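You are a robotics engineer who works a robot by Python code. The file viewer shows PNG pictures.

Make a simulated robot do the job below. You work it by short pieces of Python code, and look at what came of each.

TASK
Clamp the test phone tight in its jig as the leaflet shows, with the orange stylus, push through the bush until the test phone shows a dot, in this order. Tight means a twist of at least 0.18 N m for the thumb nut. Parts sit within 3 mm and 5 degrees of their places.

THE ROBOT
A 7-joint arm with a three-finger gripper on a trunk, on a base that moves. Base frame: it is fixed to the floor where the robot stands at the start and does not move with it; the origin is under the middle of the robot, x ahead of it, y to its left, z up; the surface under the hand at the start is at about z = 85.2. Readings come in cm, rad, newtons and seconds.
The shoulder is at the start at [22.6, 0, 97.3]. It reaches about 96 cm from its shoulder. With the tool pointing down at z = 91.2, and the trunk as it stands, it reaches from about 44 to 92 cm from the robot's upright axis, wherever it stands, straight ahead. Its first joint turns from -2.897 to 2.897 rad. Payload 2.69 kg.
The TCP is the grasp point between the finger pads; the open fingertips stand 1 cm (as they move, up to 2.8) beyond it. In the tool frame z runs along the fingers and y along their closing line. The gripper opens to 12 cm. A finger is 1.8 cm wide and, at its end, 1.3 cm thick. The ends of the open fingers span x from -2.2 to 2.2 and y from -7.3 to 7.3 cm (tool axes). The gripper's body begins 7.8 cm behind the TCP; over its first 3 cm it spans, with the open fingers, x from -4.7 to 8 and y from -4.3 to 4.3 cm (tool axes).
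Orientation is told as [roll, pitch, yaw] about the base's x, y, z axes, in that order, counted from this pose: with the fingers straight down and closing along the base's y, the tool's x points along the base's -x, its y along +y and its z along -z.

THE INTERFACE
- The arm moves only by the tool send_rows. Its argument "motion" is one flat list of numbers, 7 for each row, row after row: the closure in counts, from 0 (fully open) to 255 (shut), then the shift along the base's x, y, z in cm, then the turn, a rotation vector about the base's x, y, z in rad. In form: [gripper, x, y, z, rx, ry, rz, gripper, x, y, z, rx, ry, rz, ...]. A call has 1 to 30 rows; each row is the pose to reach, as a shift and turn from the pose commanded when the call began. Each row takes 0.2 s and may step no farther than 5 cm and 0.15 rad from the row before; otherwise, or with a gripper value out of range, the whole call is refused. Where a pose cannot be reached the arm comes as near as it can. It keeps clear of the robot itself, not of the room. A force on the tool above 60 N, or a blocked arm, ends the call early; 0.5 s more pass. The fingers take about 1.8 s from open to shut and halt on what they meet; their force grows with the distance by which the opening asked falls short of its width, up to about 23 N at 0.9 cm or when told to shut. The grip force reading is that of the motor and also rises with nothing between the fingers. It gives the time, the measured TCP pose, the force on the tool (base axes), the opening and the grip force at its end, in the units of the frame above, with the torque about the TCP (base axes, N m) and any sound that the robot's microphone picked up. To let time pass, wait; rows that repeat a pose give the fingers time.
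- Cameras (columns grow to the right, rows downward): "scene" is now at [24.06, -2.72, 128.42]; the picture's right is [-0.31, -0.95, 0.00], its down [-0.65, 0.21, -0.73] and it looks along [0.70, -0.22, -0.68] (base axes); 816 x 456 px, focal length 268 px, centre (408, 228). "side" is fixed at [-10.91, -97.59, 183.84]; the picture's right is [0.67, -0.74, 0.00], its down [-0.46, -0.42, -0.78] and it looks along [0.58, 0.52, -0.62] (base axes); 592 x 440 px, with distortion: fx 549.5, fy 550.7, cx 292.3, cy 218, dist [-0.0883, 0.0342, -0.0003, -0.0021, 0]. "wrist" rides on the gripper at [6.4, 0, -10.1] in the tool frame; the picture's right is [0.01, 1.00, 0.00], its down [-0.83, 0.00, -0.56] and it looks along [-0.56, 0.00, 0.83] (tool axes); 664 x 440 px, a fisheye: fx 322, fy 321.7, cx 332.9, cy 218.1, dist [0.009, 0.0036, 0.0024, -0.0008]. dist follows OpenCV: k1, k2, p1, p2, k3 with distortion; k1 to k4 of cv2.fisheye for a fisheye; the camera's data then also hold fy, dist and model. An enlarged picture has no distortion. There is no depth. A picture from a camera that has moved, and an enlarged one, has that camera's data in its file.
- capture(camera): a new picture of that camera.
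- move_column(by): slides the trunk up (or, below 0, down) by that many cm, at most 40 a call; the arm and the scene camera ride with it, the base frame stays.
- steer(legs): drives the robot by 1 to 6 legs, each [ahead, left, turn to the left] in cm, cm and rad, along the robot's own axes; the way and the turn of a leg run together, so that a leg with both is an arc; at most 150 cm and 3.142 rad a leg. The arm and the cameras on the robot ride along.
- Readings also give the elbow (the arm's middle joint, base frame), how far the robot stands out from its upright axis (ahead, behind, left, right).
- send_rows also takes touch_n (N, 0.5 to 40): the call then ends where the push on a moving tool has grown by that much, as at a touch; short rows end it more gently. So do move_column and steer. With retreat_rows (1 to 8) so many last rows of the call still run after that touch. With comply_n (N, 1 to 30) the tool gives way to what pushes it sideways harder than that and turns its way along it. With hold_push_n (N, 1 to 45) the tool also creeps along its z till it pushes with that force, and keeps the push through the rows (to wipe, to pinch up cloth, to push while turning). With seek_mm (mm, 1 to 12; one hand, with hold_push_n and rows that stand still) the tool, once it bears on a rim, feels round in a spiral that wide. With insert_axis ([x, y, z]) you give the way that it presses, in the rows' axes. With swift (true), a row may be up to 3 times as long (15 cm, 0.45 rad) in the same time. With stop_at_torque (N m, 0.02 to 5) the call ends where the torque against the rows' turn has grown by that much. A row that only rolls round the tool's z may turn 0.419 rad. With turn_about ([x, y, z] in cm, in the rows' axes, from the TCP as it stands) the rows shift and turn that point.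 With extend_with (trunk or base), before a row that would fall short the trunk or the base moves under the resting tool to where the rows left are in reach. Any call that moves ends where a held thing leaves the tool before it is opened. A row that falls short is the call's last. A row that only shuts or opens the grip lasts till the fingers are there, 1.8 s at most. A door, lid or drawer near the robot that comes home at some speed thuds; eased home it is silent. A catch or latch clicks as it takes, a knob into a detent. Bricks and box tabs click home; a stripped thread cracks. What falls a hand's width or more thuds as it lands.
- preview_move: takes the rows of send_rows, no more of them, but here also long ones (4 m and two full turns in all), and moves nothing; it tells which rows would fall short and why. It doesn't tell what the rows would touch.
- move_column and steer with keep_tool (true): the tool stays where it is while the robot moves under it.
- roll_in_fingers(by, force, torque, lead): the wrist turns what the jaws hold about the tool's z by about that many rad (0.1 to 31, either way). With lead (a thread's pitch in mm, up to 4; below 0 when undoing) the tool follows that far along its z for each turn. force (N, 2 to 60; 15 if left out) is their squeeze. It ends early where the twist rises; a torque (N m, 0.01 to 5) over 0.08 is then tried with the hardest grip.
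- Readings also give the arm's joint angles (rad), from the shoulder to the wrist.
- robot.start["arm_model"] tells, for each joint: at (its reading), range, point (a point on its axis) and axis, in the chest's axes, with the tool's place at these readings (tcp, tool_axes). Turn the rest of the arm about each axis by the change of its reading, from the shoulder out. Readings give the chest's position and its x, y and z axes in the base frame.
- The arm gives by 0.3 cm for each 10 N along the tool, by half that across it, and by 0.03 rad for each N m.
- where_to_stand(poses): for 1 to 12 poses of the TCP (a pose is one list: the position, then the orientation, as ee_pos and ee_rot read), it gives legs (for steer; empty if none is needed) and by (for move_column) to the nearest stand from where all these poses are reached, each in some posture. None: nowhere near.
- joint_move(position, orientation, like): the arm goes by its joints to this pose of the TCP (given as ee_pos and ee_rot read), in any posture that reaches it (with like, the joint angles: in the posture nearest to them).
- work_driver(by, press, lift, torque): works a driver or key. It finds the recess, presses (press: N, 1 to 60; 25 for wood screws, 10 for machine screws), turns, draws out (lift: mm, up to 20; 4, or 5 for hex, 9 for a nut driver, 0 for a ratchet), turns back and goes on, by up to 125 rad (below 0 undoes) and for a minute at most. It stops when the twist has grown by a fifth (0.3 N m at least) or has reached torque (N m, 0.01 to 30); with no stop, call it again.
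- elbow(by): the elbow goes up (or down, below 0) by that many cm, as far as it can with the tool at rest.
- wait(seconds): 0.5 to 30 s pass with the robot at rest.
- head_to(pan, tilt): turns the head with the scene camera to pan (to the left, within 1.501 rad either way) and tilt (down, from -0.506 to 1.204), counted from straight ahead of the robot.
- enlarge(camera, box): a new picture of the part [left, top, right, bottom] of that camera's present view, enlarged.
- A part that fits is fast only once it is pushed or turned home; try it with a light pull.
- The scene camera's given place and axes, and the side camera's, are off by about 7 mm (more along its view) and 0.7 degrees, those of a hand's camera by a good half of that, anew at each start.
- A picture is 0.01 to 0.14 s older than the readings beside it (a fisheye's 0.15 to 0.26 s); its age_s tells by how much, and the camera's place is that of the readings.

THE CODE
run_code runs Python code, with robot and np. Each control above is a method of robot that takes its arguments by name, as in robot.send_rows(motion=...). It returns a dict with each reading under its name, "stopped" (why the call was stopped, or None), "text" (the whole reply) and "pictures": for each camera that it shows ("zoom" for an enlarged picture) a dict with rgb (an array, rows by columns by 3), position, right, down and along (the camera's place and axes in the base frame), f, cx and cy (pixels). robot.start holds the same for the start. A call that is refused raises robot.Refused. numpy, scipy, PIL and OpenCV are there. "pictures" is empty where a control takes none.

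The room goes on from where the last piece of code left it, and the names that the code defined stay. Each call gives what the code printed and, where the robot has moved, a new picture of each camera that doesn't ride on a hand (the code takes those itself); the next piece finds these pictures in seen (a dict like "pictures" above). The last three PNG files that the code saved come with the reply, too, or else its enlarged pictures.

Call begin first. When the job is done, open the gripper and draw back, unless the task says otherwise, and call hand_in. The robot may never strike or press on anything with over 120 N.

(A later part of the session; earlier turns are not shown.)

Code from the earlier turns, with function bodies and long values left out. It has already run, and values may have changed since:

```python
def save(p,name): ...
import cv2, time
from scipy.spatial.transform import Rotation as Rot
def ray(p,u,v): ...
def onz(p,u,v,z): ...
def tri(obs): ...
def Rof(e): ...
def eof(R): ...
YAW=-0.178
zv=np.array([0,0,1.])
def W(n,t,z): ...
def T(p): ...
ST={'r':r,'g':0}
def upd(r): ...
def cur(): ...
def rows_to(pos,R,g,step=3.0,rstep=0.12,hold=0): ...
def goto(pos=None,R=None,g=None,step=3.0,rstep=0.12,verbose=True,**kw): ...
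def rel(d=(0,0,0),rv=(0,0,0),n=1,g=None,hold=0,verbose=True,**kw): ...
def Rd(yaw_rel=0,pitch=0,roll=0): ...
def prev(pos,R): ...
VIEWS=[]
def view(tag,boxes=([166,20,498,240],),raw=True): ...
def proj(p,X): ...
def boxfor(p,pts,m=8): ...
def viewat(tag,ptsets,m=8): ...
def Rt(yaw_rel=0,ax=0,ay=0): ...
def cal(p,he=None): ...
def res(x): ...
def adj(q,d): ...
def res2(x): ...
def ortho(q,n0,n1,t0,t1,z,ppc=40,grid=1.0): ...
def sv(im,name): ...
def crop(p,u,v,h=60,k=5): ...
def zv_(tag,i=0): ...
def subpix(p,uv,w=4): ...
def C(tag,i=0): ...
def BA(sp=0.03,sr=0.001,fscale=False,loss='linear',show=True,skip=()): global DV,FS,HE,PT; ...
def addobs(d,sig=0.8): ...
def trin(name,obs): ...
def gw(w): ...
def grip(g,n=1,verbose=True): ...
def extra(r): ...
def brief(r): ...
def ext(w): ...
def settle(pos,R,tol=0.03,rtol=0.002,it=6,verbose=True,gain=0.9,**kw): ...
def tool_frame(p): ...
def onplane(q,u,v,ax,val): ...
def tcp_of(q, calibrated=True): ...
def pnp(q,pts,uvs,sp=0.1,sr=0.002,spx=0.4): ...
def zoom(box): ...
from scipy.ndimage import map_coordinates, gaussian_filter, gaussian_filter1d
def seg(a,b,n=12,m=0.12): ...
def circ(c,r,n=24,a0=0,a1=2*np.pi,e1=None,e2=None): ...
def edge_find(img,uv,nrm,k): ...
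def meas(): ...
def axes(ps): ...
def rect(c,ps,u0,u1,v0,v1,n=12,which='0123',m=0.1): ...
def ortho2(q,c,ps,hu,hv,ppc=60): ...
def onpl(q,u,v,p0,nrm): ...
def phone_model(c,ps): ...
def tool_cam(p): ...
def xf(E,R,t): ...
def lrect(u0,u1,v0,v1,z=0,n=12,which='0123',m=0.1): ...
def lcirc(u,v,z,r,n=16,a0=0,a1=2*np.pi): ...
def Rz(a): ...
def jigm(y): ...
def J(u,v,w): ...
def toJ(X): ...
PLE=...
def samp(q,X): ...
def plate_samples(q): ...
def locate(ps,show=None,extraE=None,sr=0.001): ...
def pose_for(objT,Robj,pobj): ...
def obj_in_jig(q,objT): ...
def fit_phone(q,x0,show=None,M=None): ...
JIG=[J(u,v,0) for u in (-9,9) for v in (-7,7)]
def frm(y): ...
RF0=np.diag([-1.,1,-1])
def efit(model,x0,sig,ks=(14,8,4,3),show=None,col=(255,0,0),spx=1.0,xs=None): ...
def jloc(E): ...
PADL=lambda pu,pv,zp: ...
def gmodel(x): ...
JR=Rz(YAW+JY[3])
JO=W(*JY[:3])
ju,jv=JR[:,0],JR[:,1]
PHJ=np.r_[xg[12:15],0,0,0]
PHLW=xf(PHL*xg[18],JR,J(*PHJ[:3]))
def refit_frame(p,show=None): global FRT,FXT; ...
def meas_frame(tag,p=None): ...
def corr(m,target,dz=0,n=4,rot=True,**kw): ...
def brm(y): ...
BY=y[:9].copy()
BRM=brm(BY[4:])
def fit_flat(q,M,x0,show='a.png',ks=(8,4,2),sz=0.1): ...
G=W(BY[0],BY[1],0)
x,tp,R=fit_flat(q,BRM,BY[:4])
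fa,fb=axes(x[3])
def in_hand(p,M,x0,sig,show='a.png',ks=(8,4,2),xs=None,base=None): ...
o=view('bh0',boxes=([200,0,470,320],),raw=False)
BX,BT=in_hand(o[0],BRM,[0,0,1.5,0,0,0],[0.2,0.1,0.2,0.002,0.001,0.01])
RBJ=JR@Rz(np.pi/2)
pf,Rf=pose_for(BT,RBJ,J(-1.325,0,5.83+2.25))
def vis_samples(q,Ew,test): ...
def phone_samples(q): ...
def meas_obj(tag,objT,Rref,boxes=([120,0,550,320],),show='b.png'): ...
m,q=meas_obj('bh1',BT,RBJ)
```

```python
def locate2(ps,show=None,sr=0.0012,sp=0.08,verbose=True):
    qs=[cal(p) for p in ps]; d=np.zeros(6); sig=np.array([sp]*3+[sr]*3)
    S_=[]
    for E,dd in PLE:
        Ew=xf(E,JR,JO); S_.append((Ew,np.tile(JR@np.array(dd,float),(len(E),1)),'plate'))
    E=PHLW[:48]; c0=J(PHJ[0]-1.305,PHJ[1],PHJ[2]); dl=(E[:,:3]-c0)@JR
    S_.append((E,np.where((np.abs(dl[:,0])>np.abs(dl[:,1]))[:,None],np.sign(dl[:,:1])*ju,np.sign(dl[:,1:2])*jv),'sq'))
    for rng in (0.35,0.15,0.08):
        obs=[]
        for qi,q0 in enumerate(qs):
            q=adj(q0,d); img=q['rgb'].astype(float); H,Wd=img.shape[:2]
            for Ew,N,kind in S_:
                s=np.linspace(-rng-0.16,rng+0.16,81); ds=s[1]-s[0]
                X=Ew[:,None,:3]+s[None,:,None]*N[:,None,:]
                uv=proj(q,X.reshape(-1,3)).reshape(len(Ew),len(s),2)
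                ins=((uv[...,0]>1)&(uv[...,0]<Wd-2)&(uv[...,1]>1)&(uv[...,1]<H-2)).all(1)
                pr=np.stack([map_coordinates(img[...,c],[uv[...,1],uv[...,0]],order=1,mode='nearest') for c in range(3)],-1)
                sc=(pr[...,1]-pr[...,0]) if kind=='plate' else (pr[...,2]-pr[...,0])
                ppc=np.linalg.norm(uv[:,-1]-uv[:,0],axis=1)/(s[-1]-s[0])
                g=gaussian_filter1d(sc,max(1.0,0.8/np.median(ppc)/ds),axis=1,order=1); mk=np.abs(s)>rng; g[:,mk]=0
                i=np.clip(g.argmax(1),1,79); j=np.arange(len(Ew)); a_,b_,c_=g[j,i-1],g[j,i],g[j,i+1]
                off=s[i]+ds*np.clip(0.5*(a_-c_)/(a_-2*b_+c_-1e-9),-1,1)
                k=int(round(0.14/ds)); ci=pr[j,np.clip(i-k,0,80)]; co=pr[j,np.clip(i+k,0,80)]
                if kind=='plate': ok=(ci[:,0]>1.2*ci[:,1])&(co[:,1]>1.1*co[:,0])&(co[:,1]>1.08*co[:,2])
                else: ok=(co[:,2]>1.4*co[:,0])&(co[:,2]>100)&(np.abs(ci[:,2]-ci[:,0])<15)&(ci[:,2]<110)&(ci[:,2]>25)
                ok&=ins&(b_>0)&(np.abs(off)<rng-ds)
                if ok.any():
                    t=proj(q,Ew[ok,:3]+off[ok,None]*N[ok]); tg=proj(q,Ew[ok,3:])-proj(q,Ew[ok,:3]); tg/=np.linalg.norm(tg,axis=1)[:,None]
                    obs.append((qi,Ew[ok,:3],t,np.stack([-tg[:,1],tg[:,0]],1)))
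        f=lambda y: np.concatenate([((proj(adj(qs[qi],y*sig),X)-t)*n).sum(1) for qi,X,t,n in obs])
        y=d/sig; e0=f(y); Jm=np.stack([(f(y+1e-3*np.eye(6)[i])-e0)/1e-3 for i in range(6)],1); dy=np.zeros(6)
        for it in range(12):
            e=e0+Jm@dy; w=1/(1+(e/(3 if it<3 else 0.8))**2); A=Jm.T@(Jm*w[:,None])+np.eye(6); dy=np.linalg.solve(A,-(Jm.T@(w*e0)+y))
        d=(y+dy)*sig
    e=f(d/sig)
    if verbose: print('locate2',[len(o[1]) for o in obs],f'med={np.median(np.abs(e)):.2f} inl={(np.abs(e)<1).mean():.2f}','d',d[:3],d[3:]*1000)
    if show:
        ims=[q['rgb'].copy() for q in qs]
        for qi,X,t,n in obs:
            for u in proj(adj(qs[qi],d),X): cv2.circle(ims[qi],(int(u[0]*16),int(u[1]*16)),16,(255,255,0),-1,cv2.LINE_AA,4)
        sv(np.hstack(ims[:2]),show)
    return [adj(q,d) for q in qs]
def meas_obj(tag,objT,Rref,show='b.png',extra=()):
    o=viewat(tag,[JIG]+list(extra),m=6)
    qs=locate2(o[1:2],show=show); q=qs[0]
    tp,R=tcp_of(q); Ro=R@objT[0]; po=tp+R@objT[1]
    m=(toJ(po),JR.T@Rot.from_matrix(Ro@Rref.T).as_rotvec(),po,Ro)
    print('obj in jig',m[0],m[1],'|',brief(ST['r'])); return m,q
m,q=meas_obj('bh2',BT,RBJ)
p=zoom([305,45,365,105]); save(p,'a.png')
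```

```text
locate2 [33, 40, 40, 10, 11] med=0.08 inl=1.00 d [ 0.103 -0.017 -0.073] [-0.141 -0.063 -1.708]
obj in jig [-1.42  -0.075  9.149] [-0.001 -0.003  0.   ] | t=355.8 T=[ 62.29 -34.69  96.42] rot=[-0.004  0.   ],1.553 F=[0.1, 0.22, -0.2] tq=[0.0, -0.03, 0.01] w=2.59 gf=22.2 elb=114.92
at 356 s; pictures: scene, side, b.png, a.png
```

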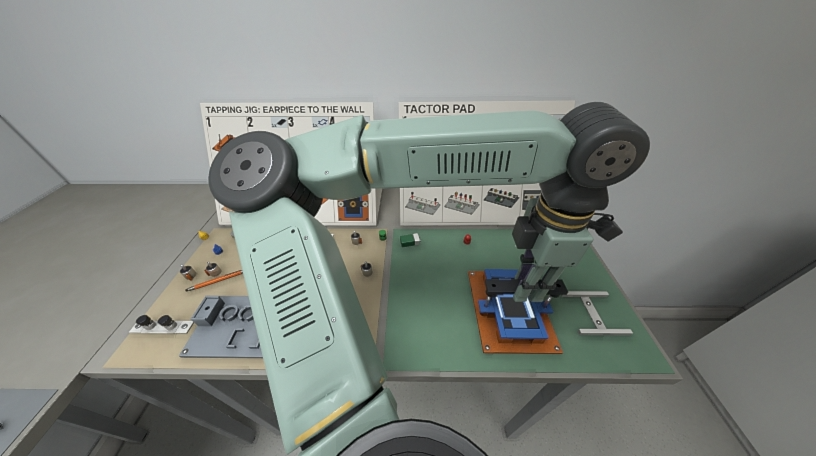

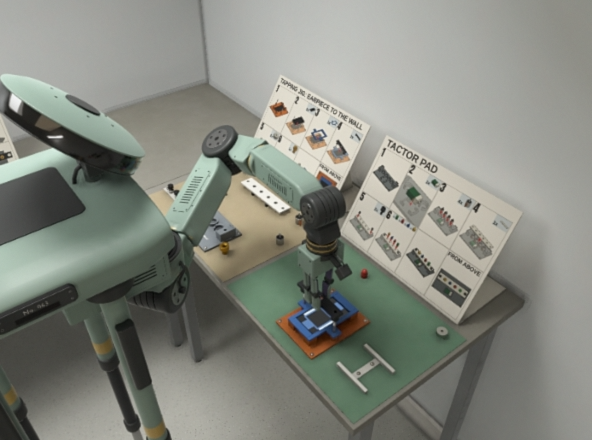

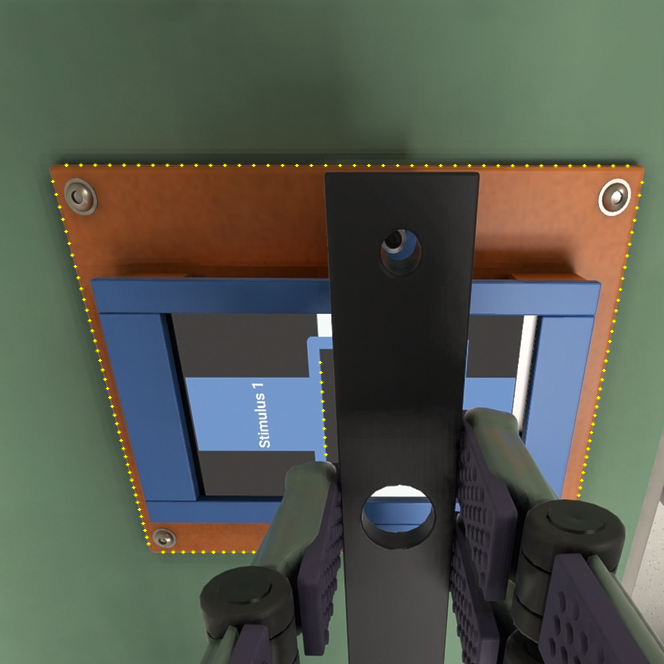

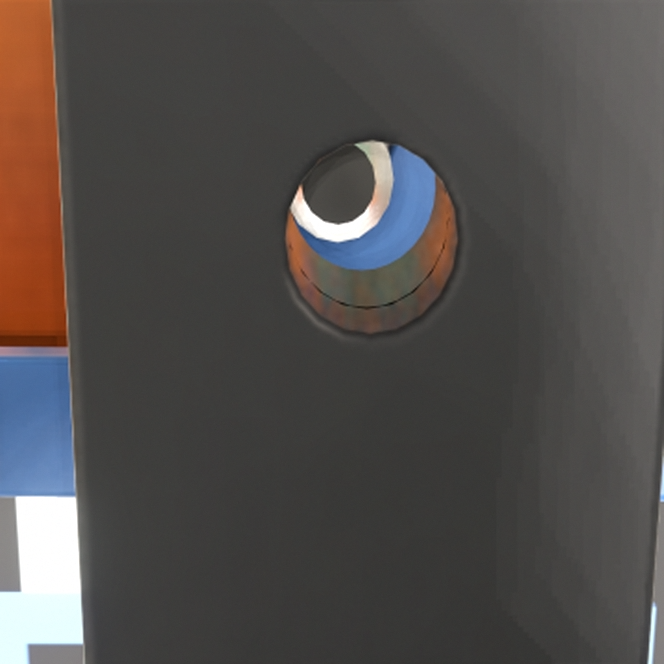

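```python
r=corr(m,(-1.325,0.0),dz=-0.8,n=8,touch_n=3)
m,q=meas_obj('bh3',BT,RBJ)
p=zoom([305,45,365,105]); save(p,'a.png')
r=robot.enlarge(camera='side',box=[285,275,355,335]); save(r['pictures']['zoom'],'c.png')
```

```text
t=357.9 T=[ 62.51 -34.33  95.65] rot=[0.006 0.001],1.554 F=[-0.2, -0.6, 0.6] tq=[-0.03, 0.0, -0.01] w=2.59 gf=22.2 elb=114.58 
locate2 [33, 40, 40, 11, 11] med=0.07 inl=1.00 d [ 0.142 -0.058  0.005] [-0.575 -0.576 -1.347]
obj in jig [-1.357 -0.008  8.346] [-0.     0.006  0.   ] | t=358.7 T=[ 62.45 -34.32  95.68] rot=[0.004 0.001],1.554 F=[-0.14, -0.2, -0.47] tq=[-0.04, -0.05, -0.02] w=2.59 gf=22.1 elb=114.58
at 359 s; pictures: scene, side, b.png, a.png, c.png
```

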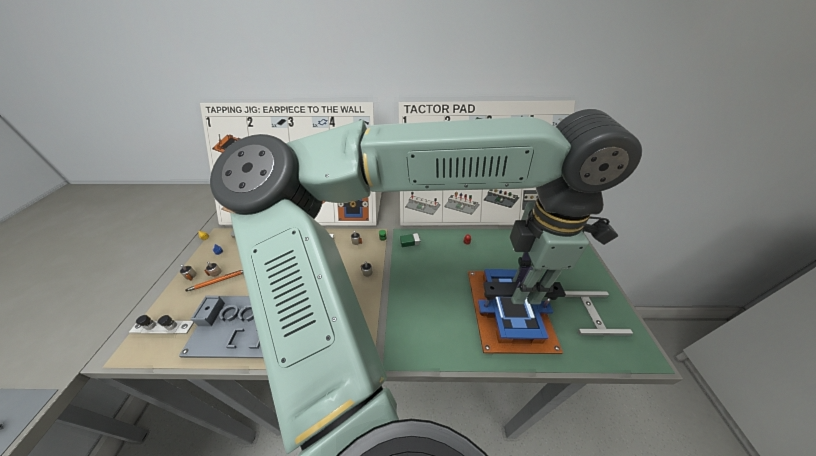

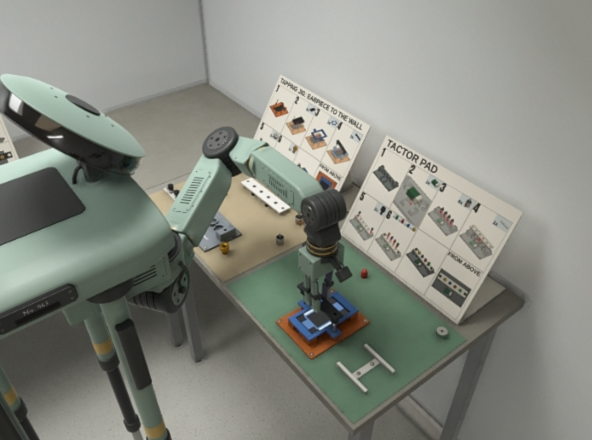

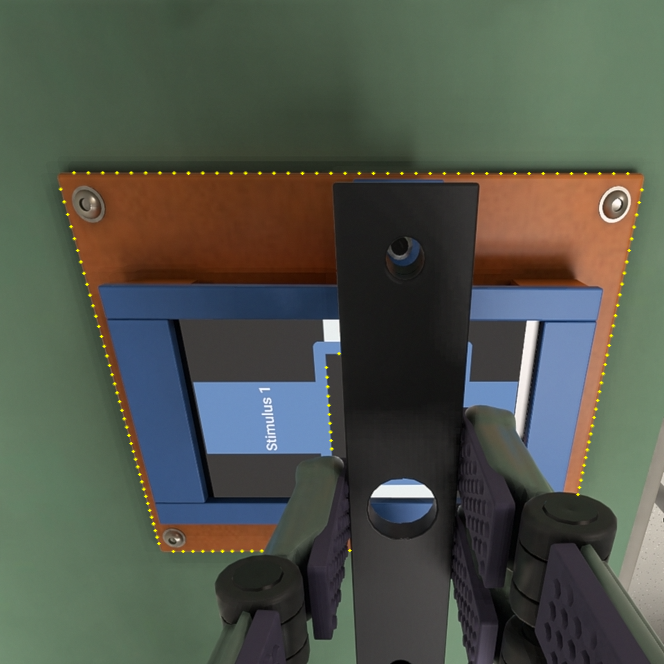

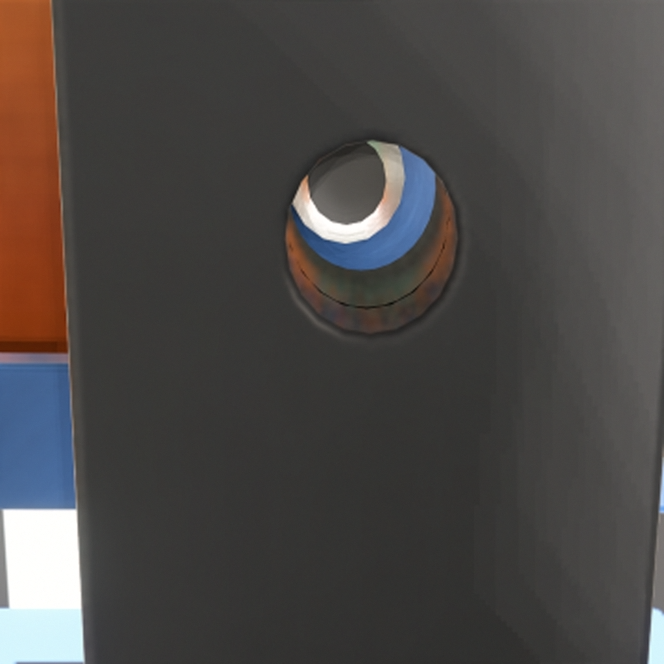

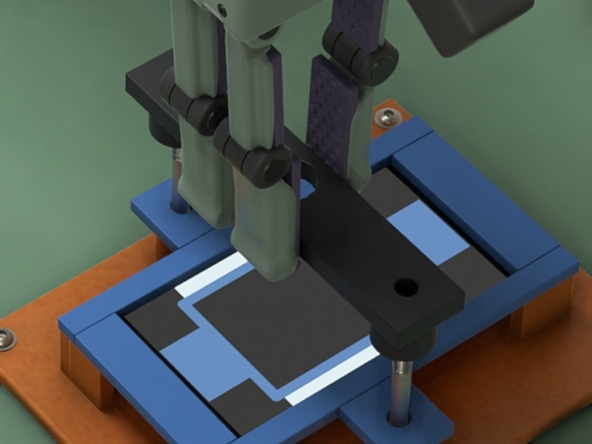

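```python
r=rel(0.06*ju-0.1*zv,rv=-0.002*jv,n=2,touch_n=3)
if not r['stopped']: r=rel(-1.0*zv,n=20,touch_n=3)
m,q=meas_obj('bh4',BT,RBJ)
p=zoom([305,45,365,105]); save(p,'a.png')
r2=robot.enlarge(camera='side',box=[285,275,355,335]); save(r2['pictures']['zoom'],'c.png')
```

```text
t=359.3 T=[ 62.47 -34.36  95.46] rot=[0.004 0.001],1.554 F=[0.1, -0.5, -0.1] tq=[0.03, 0.02, 0.02] w=2.59 gf=22.0 elb=114.37 
t=363.6 T=[ 62.42 -34.5   94.68] rot=[0.007 0.   ],1.554 F=[0.5, 0.8, -0.7] tq=[-0.02, 0.01, -0.03] w=2.59 gf=21.6 elb=114.52 
locate2 [31, 40, 39, 7, 17] med=0.05 inl=1.00 d [ 0.044 -0.088 -0.001] [-0.352 -0.218  0.255]
obj in jig [-1.267 -0.035  7.312] [-0.001  0.006 -0.   ] | t=364.4 T=[ 62.43 -34.5   94.7 ] rot=[ 0.006 -0.001],1.554 F=[-0.3, -0.05, -0.37] tq=[-0.02, 0.0, 0.02] w=2.59 gf=21.9 elb=114.52
at 364 s; pictures: scene, side, b.png, a.png, c.png
```

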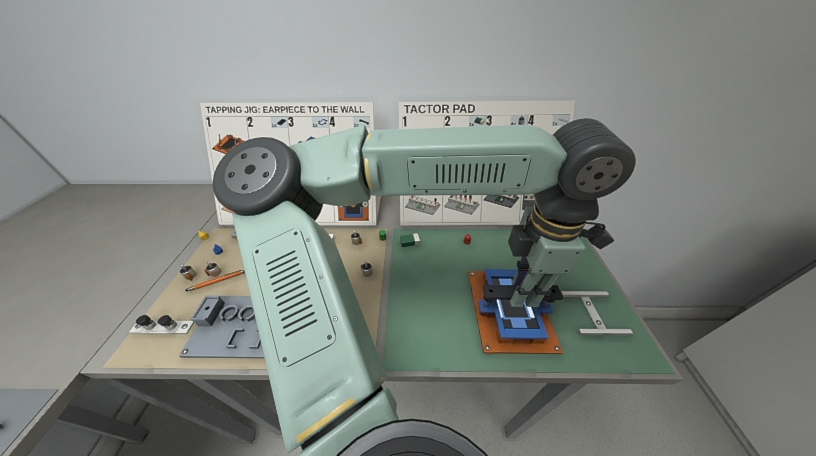

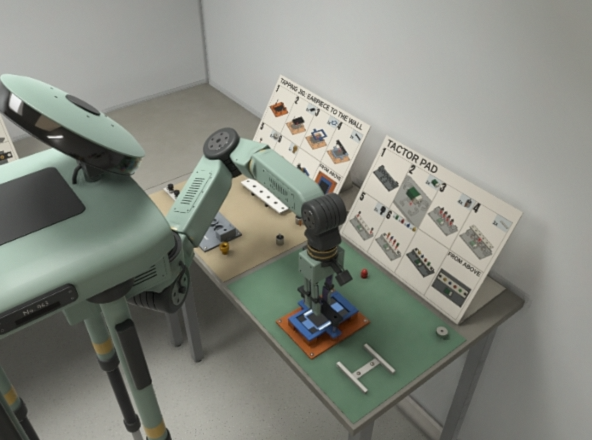

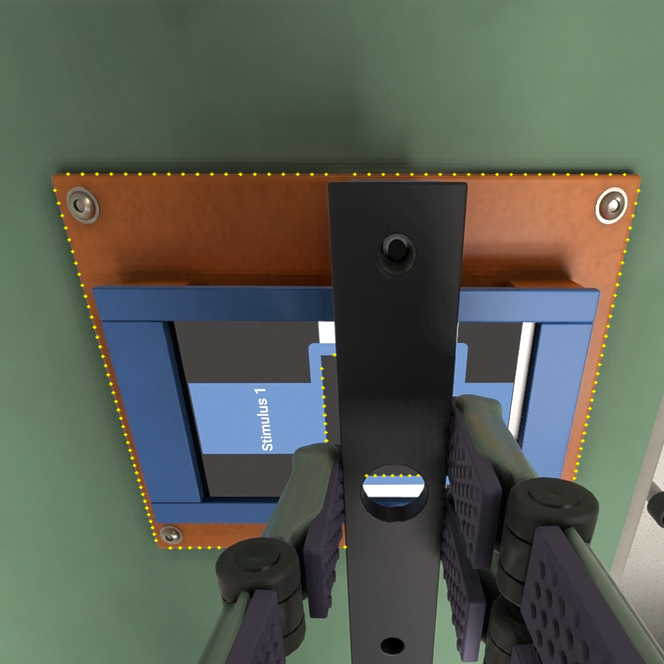

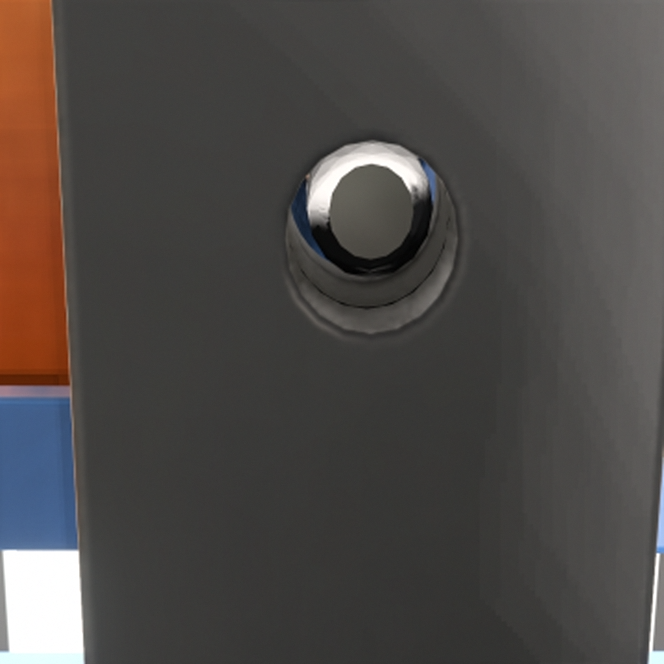

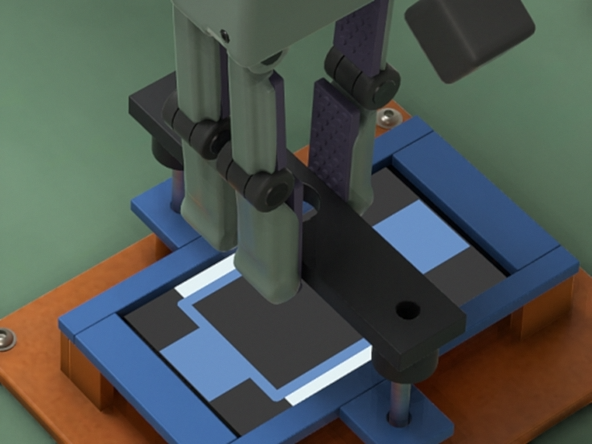

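```python
r=rel(-0.04*ju+0.02*jv-2.2*zv,rv=-0.002*jv,n=22,touch_n=4)
if not r['stopped']: r=rel(-0.9*zv,n=18,touch_n=3)
m,q=meas_obj('bh5',BT,RBJ)
r2=robot.enlarge(camera='side',box=[285,275,355,335]); save(r2['pictures']['zoom'],'c.png')
```

```text
t=369.3 T=[ 62.41 -34.45  92.29] rot=[ 0.001 -0.004],1.552 F=[2.0, -1.1, 0.5] tq=[-0.04, -0.08, -0.02] w=2.59 gf=22.2 elb=113.32 
t=371.7 T=[ 62.41 -34.43  92.06] rot=[ 0.003 -0.004],1.552 F=[0.9, -0.2, -0.3] tq=[-0.04, 0.0, -0.01] w=2.59 gf=21.7 elb=113.25 stopped in row 10: the force on the tool changed by as much as was asked; the commanded pose now lies on the row's line, as far along as the tool got
locate2 [29, 11, 40, 9, 9] med=0.08 inl=0.99 d [ 0.138 -0.047 -0.003] [-0.436 -0.461 -0.871]
obj in jig [-1.378  0.02   4.723] [ 0.004  0.004 -0.   ] | t=372.5 T=[ 62.41 -34.43  92.06] rot=[ 0.006 -0.004],1.554 F=[-0.11, 0.18, 0.42] tq=[-0.05, 0.0, -0.02] w=2.59 gf=21.5 elb=113.25
at 373 s; pictures: scene, side, b.png, c.png
```

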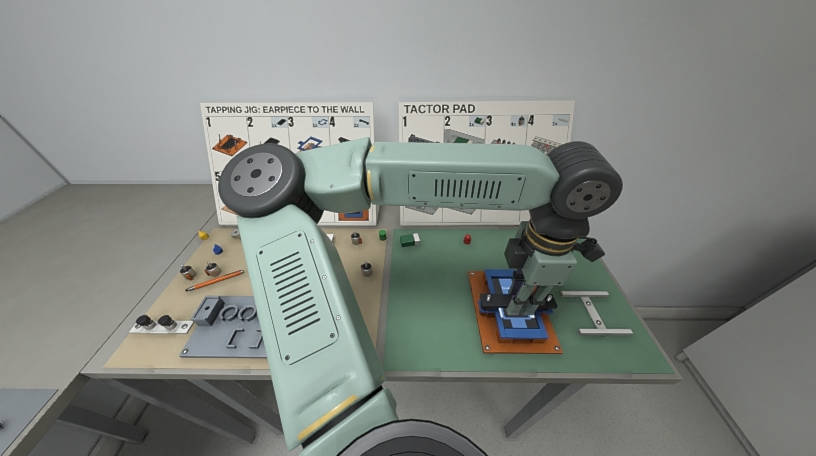

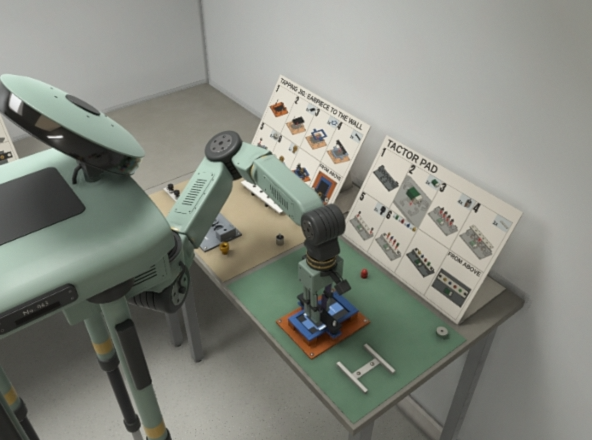

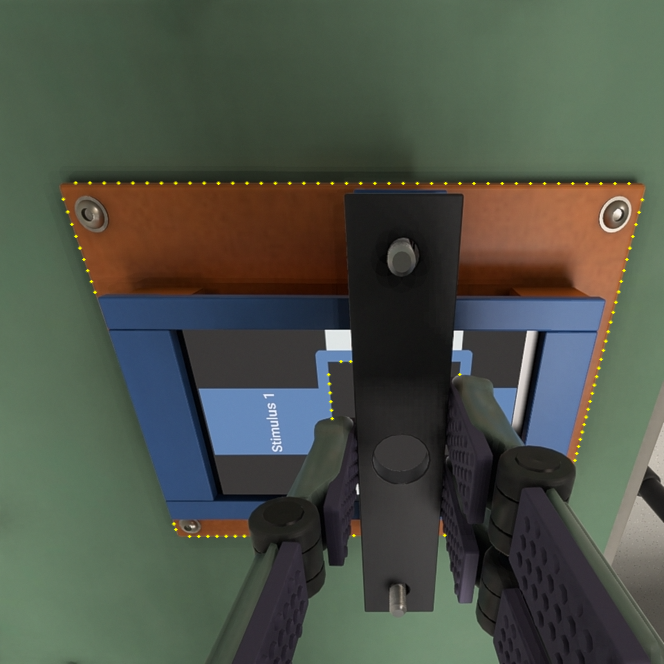

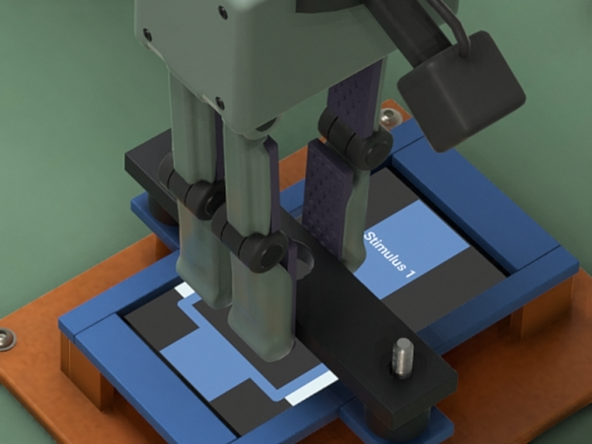

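```python
grip(gw(2.3)); grip(gw(3.1)); grip(gw(4.2))
r=rel(6.5*zv,n=10,touch_n=5)
o=viewat('bd',[JIG],m=6); q=locate2(o[1:])[0]
x,info=efit(lambda x:[(q,xf(BRM,JR@Rz(np.pi/2+x[3]),J(*x[:3])))],[-1.35,0,4.68,0],[0.1,0.1,0.1,0.01],ks=(6,3,2),show='c.png'); print('bridge in jig',x,info); BJ=x.copy()
for uv in [(568,235),(236,233),(324,327)]: print(T(onz(seen['scene'],*uv,86)))
NR0=T(onz(seen['scene'],568,235,86))
print(prev(W(83,-54,92),Rd(0))['text'])
goto(W(76,-48,100),Rd(0.6),g=gw(5))
goto(W(83,-53,94),Rd(0))
o=view('n0',boxes=([280,80,400,200],)); save(o[0],'a.png'); save(o[1],'b.png'); print(ST['r']['text'])
```

```text
t=373.1 T=[ 62.41 -34.43  92.06] rot=[ 0.004 -0.002],1.554 F=[0.08, 0.05, 0.26] tq=[-0.02, -0.05, 0.0] w=2.59 gf=5.7 elb=113.25 
t=373.7 T=[ 62.41 -34.43  92.06] rot=[ 0.004 -0.002],1.554 F=[0.51, 0.31, -0.69] tq=[-0.02, -0.01, 0.01] w=3.03 gf=0.0 elb=113.25 
t=374.3 T=[ 62.41 -34.43  92.06] rot=[ 0.004 -0.002],1.554 F=[-0.05, 0.04, -0.22] tq=[-0.05, 0.01, -0.01] w=4.2 gf=0.1 elb=113.25 
t=377.3 T=[ 62.4  -34.57  98.71] rot=[ 0.004 -0.002],1.554 F=[0.3, -0.5, -0.2] tq=[0.0, 0.02, -0.01] w=4.2 gf=0.1 elb=115.76 
locate2 [29, 40, 40, 17, 30] med=0.12 inl=1.00 d [0.067 0.013 0.058] [-0.349 -0.759  0.253]
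bridge in jig [-1.383 -0.026  4.77  -0.   ] n=108/108 med=0.77 inl=0.78
[ 82.569 -54.359  86.   ]
[83.18  27.766 86.   ]
[58.702  0.277 86.   ]
every row is in reach
t=380.2 T=[ 75.82 -47.86  99.91] rot=[-0.003  0.003],0.598 F=[0.5, 0.8, 0.7] tq=[-0.01, 0.05, 0.02] w=4.96 gf=0.0 elb=112.67 
t=381.7 T=[ 83.12 -52.93  94.09] rot=[ 0.005 -0.005],0.004 F=[0.0, -0.3, -0.4] tq=[-0.01, 0.01, 0.04] w=4.96 gf=0.1 elb=109.56 
t: 382.5
ee_pos: [72.43, -66.83, 94.07]
ee_rot: [0.003, -0.008, -0.172]
contact_force: [0.1, 0.4, 0.5]
mean force: [0.0, -0.07, 0.26]
torque: [-0.04, 0.02, -0.02]
width: 4.96
grip_force: 0.0
joint angles: [0.07, 1.805, 1.456, 1.136, 1.414, 1.773, 1.901]
elbow: [63.24, -32.61, 109.56]
trunk travel left (down, up): [-59.0, 2.4]
robot x, y, heading: [8.23, -16.7, -0.178]
stands out: [76.9, 30.6, 30.6, 42.6]
chest position: [20.51, -18.89, 101.16]
chest axes: [[0.9841, -0.1774, 0.0], [0.1774, 0.9841, 0.0], [0.0, 0.0, 1.0]]
head pan, tilt: [0.002, 0.75]
at 382 s; pictures: scene, side, c.png, a.png, b.png
```

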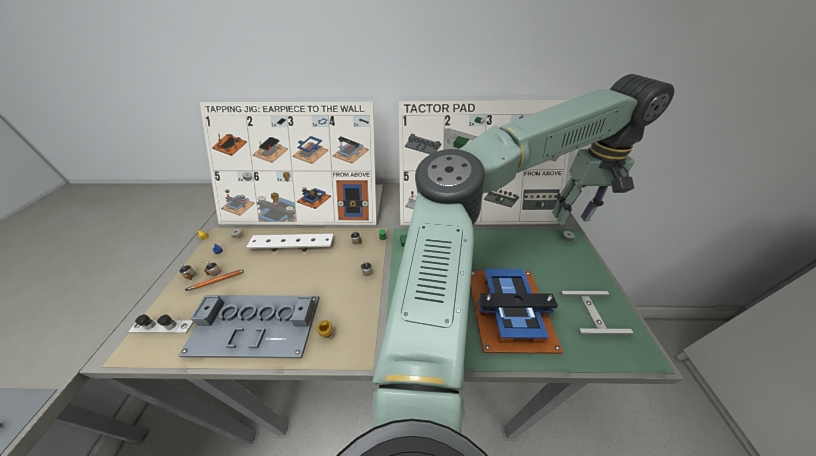

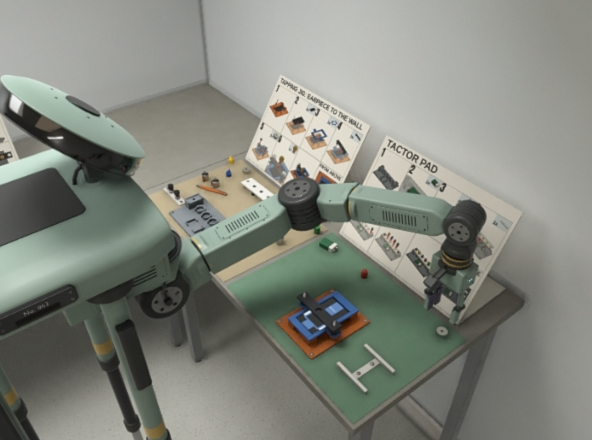

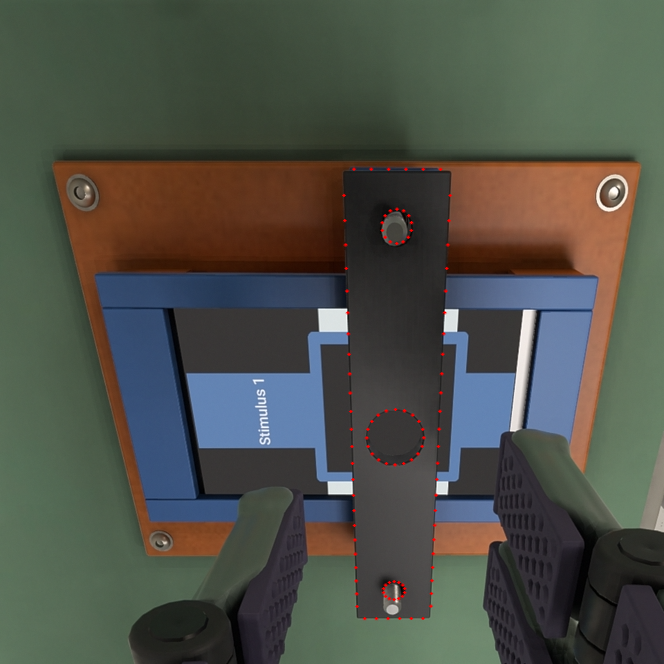

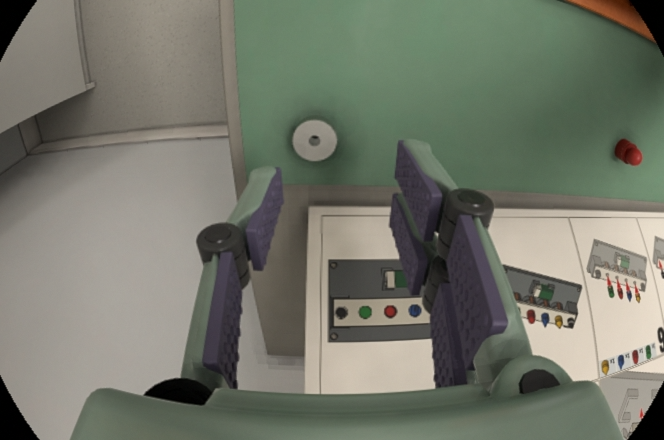

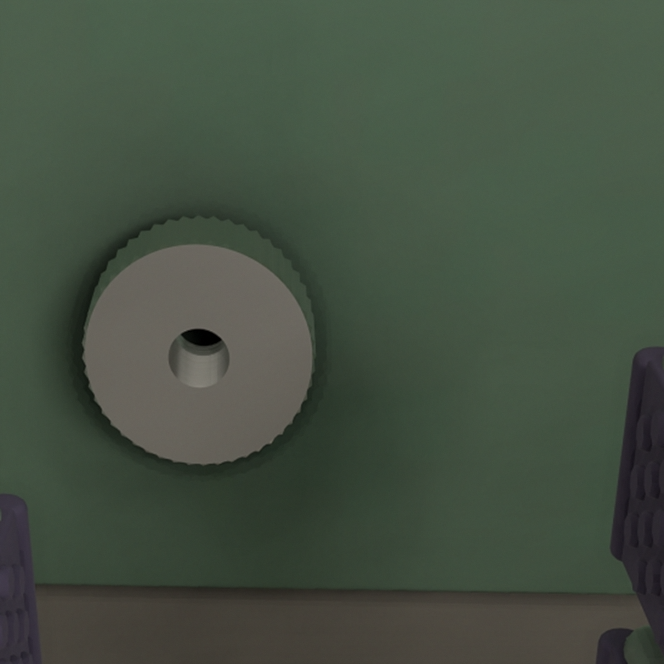

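```python
q0=cal(zv_('n0')); n0=onz(q0,199,358,86.45); print(T(n0))
goto(n0*[1,1,0]+zv*93,Rd(np.pi/2))
o=viewat('n1',[[n0+W(a_,b_,0) for a_ in (-2.2,2.2) for b_ in (-2.2,2.2)]]); q1=cal(o[1]); save(o[1],'b.png')
def nutm(r,rh): return np.vstack([lcirc(0,0,0,r,36),lcirc(0,0,0,rh,20)])
y,info=efit(lambda y:[(adj(q,y[5+6*i:11+6*i]),xf(nutm(y[3],y[4]),np.eye(3),W(*y[:3]))) for i,q in enumerate((q0,q1))],np.r_[T(n0),1.3,0.33,np.zeros(12)],[0.2,0.2,0.3,0.1,0.05]+([0.055]*3+[0.0012]*3)*2,ks=(16,10,5,3),show='a.png'); print(y[:5],info,efit.sd[:5]); NY=y[:5].copy()
```

```text
[ 82.943 -54.247  86.45 ]
t=385.6 T=[ 82.95 -54.2   92.95] rot=[-0.001  0.003],1.570 F=[-0.7, -0.1, -0.8] tq=[-0.03, -0.03, 0.0] w=4.96 gf=0.1 elb=110.5 
[ 82.797 -54.247  86.742   1.261   0.338] n=112/112 med=0.10 inl=0.96 [0.046 0.046 0.127 0.009 0.003]
at 386 s; pictures: scene, side, b.png, a.png
```

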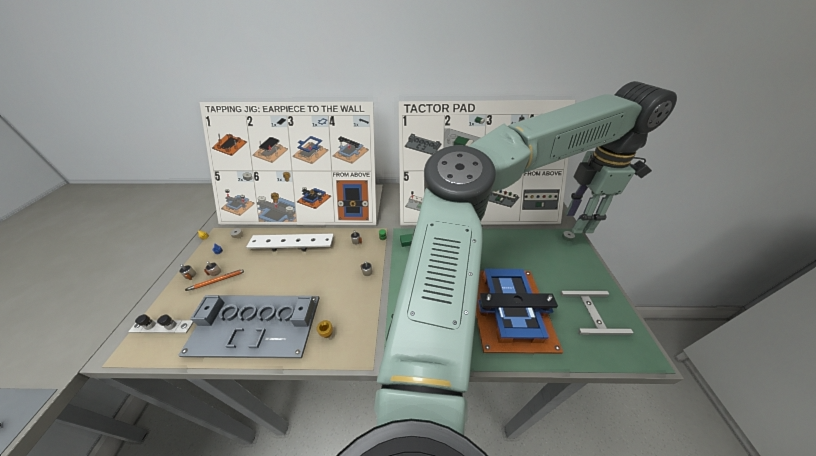

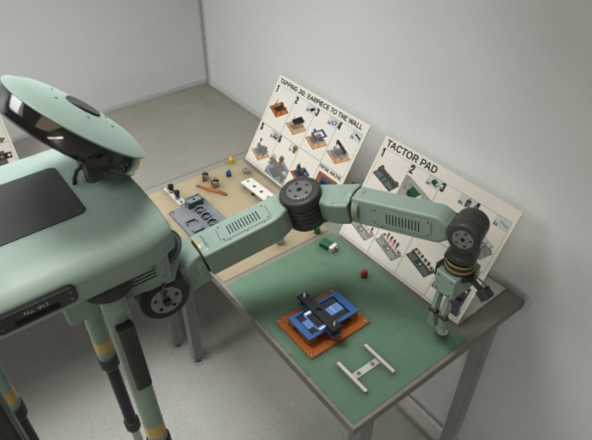

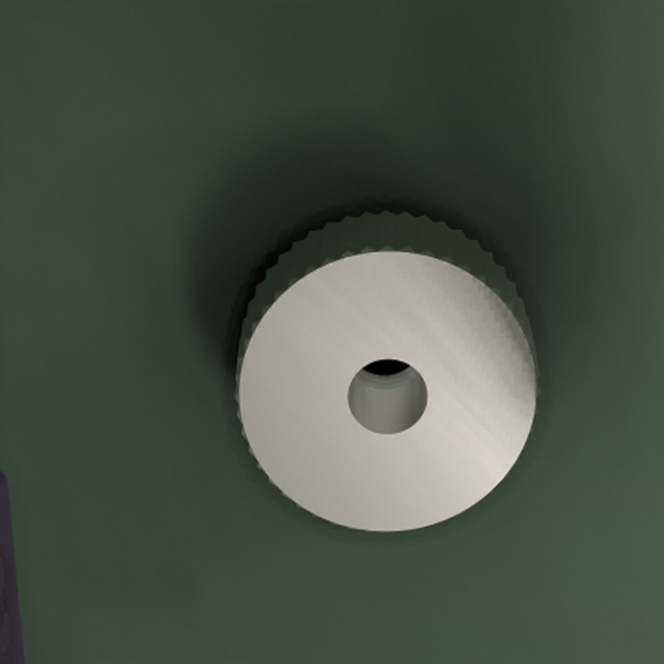

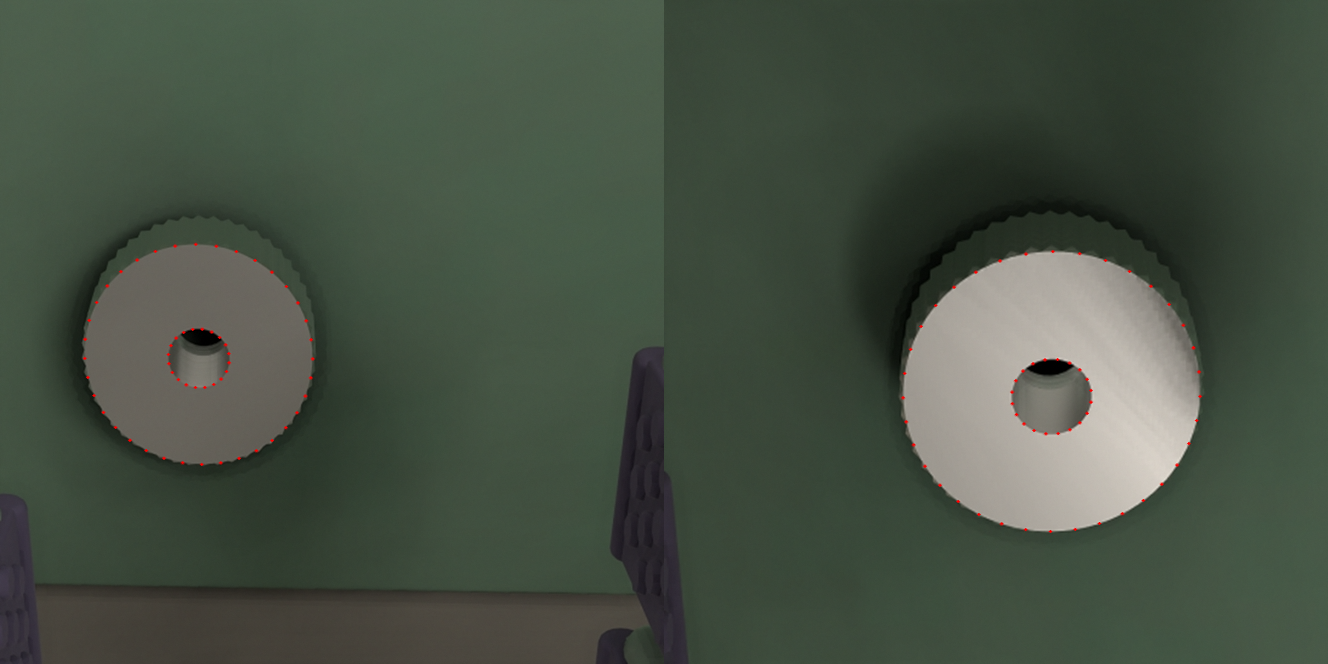

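```python
NUTM=nutm(1.26,0.338)
def fit_round(q,M,x0,show='a.png',ks=(16,8,4,2),sz=0.3):
    x,info=efit(lambda x:[(q,xf(M,np.eye(3),W(*x[:3])))],x0,[0.3,0.3,sz],ks=ks,show=show)
    tp,R=tcp_of(q); print('obj',x,info,'| obj in tool',R.T@(W(*x)-tp),'tcp z',round(tp[2],2),eof(R)-[0,0,YAW]); return x,tp,R
print(T(onz(cal([p for p in VIEWS if p['tag']=='n0'][0]),400,209,85.5)))
G=W(NY[0],NY[1],0)
goto(G+zv*90.3,Rd(np.pi/2),g=gw(4.0),step=1,touch_n=4)
o=viewat('n2',[[W(*NY[:3])+W(a_,b_,0) for a_ in (-2.4,2.4) for b_ in (-2.4,2.4)]]); q=cal(o[1]); x,tp,R=fit_round(q,NUTM,NY[:3],ks=(22,10,4,2))
r2=robot.enlarge(camera='side',box=[420,305,470,350]); save(r2['pictures']['zoom'],'c.png')
```

```text
[ 88.209 -48.452  85.5  ]
t=387.8 T=[ 82.78 -54.2   90.26] rot=[-0.003  0.003],1.569 F=[0.1, -0.3, 0.5] tq=[0.03, -0.01, -0.02] w=3.97 gf=0.0 elb=109.25 
obj [ 82.746 -54.163  86.74 ] n=56/56 med=0.07 inl=0.96 | obj in tool [-0.174  0.026  3.517] tcp z 90.26 [-0.001  0.003  1.567]
at 389 s; pictures: scene, side, a.png, c.png
```

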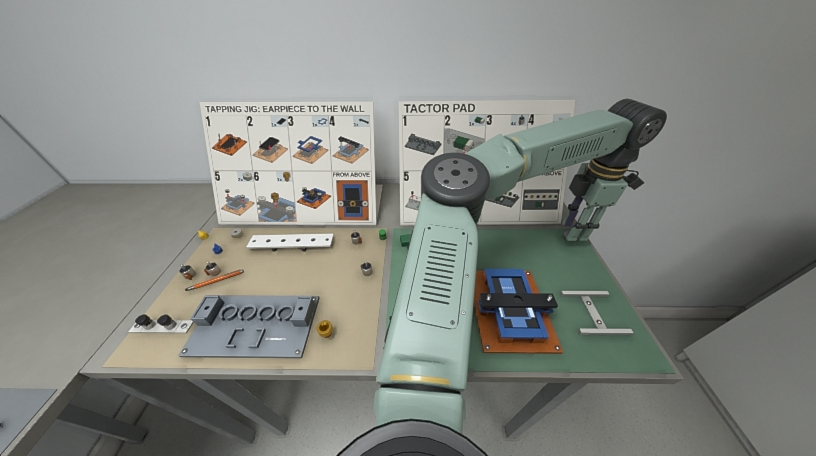

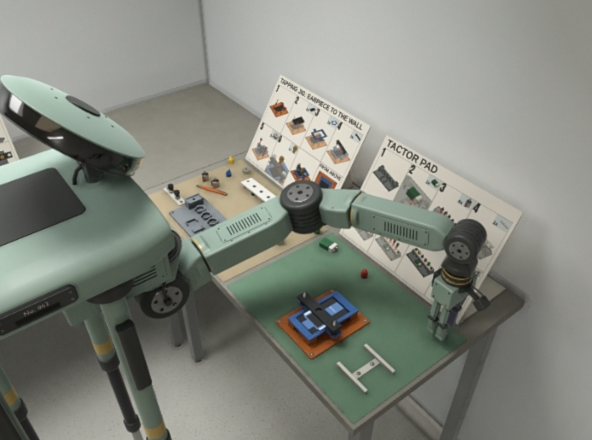

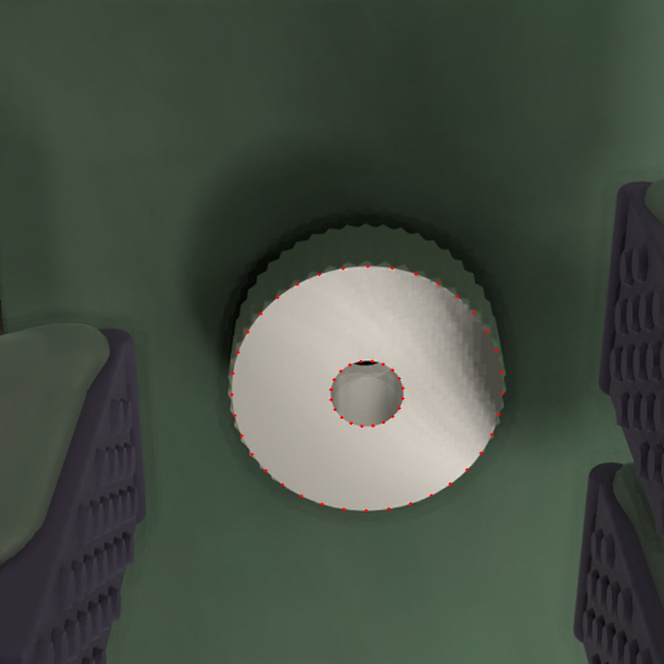

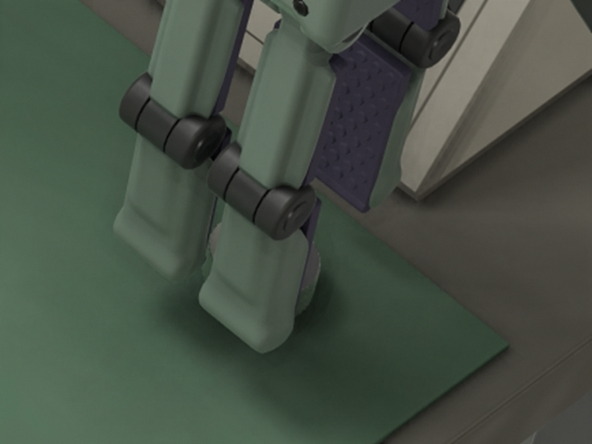

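```python
e=R.T@(W(*x)-tp)
r=rel(R[:,0]*e[0]+R[:,1]*e[1]+(88.39-tp[2])*zv,rv=Rot.from_matrix(Rd(np.pi/2)@R.T).as_rotvec(),n=10,touch_n=4)
o=view('n3',boxes=([275,130,395,250],),raw=False); q=cal(o[0]); x,tp,R=fit_round(q,NUTM,x,show='b.png',ks=(22,10,4,2))
grip(gw(3.0)); grip(gw(2.3)); r=grip(gw(1.4),n=3)
r=rel((0,0,1.5),n=6); r=rel((0,0,8),n=6)
o=view('nh0',boxes=([275,130,395,250],),raw=False)
NX,NT=in_hand(o[0],NUTM,[0,0,1.65,0,0,0],[0.2,0.2,0.3,0.02,0.02,0.0001],ks=(22,10,4,2)); print(brief(ST['r']))
```

```text
t=391.0 T=[ 82.95 -54.17  88.28] rot=[-0.001 -0.003],1.571 F=[-0.9, -0.3, -1.1] tq=[0.02, 0.0, 0.0] w=3.97 gf=0.1 elb=108.43 
obj [ 82.854 -54.103  86.684] n=56/56 med=0.09 inl=0.98 | obj in tool [-0.104  0.025  1.667] tcp z 88.35 [-0.002 -0.002  1.573]
t=392.3 T=[ 82.95 -54.18  88.31] rot=[-0.001 -0.003],1.571 F=[-0.12, -0.06, -0.14] tq=[0.03, -0.01, 0.03] w=2.94 gf=0.0 elb=108.43 
t=392.9 T=[ 82.96 -54.18  88.3 ] rot=[-0.001 -0.003],1.571 F=[0.04, -0.04, 0.08] tq=[-0.02, 0.01, 0.01] w=2.5 gf=4.2 elb=108.43 
t=393.9 T=[ 82.96 -54.18  88.3 ] rot=[-0.001 -0.003],1.571 F=[-0.16, -0.01, 0.24] tq=[0.01, 0.01, 0.01] w=2.5 gf=21.6 elb=108.43 
t=395.4 T=[ 82.85 -54.02  89.86] rot=[-0.001 -0.003],1.571 F=[0.0, 0.4, -0.3] tq=[-0.04, 0.02, 0.03] w=2.5 gf=22.0 elb=109.14 
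t=397.1 T=[ 82.64 -54.23  97.82] rot=[-0.001 -0.003],1.571 F=[-0.1, -0.6, -0.4] tq=[0.0, -0.02, -0.01] w=2.5 gf=21.5 elb=112.87 
in hand [-0.108  0.038  1.652 -0.01   0.002  0.   ] n=56/56 med=0.11 inl=0.98 [0.013 0.002 0.023 0.006 0.005 0.   ]
t=397.9 T=[ 82.65 -54.21  97.8 ] rot=[-0.001 -0.003],1.571 F=[0.26, -0.1, 0.0] tq=[-0.01, -0.05, 0.03] w=2.5 gf=20.9 elb=112.87
at 398 s; pictures: scene, side, b.png, a.png
```

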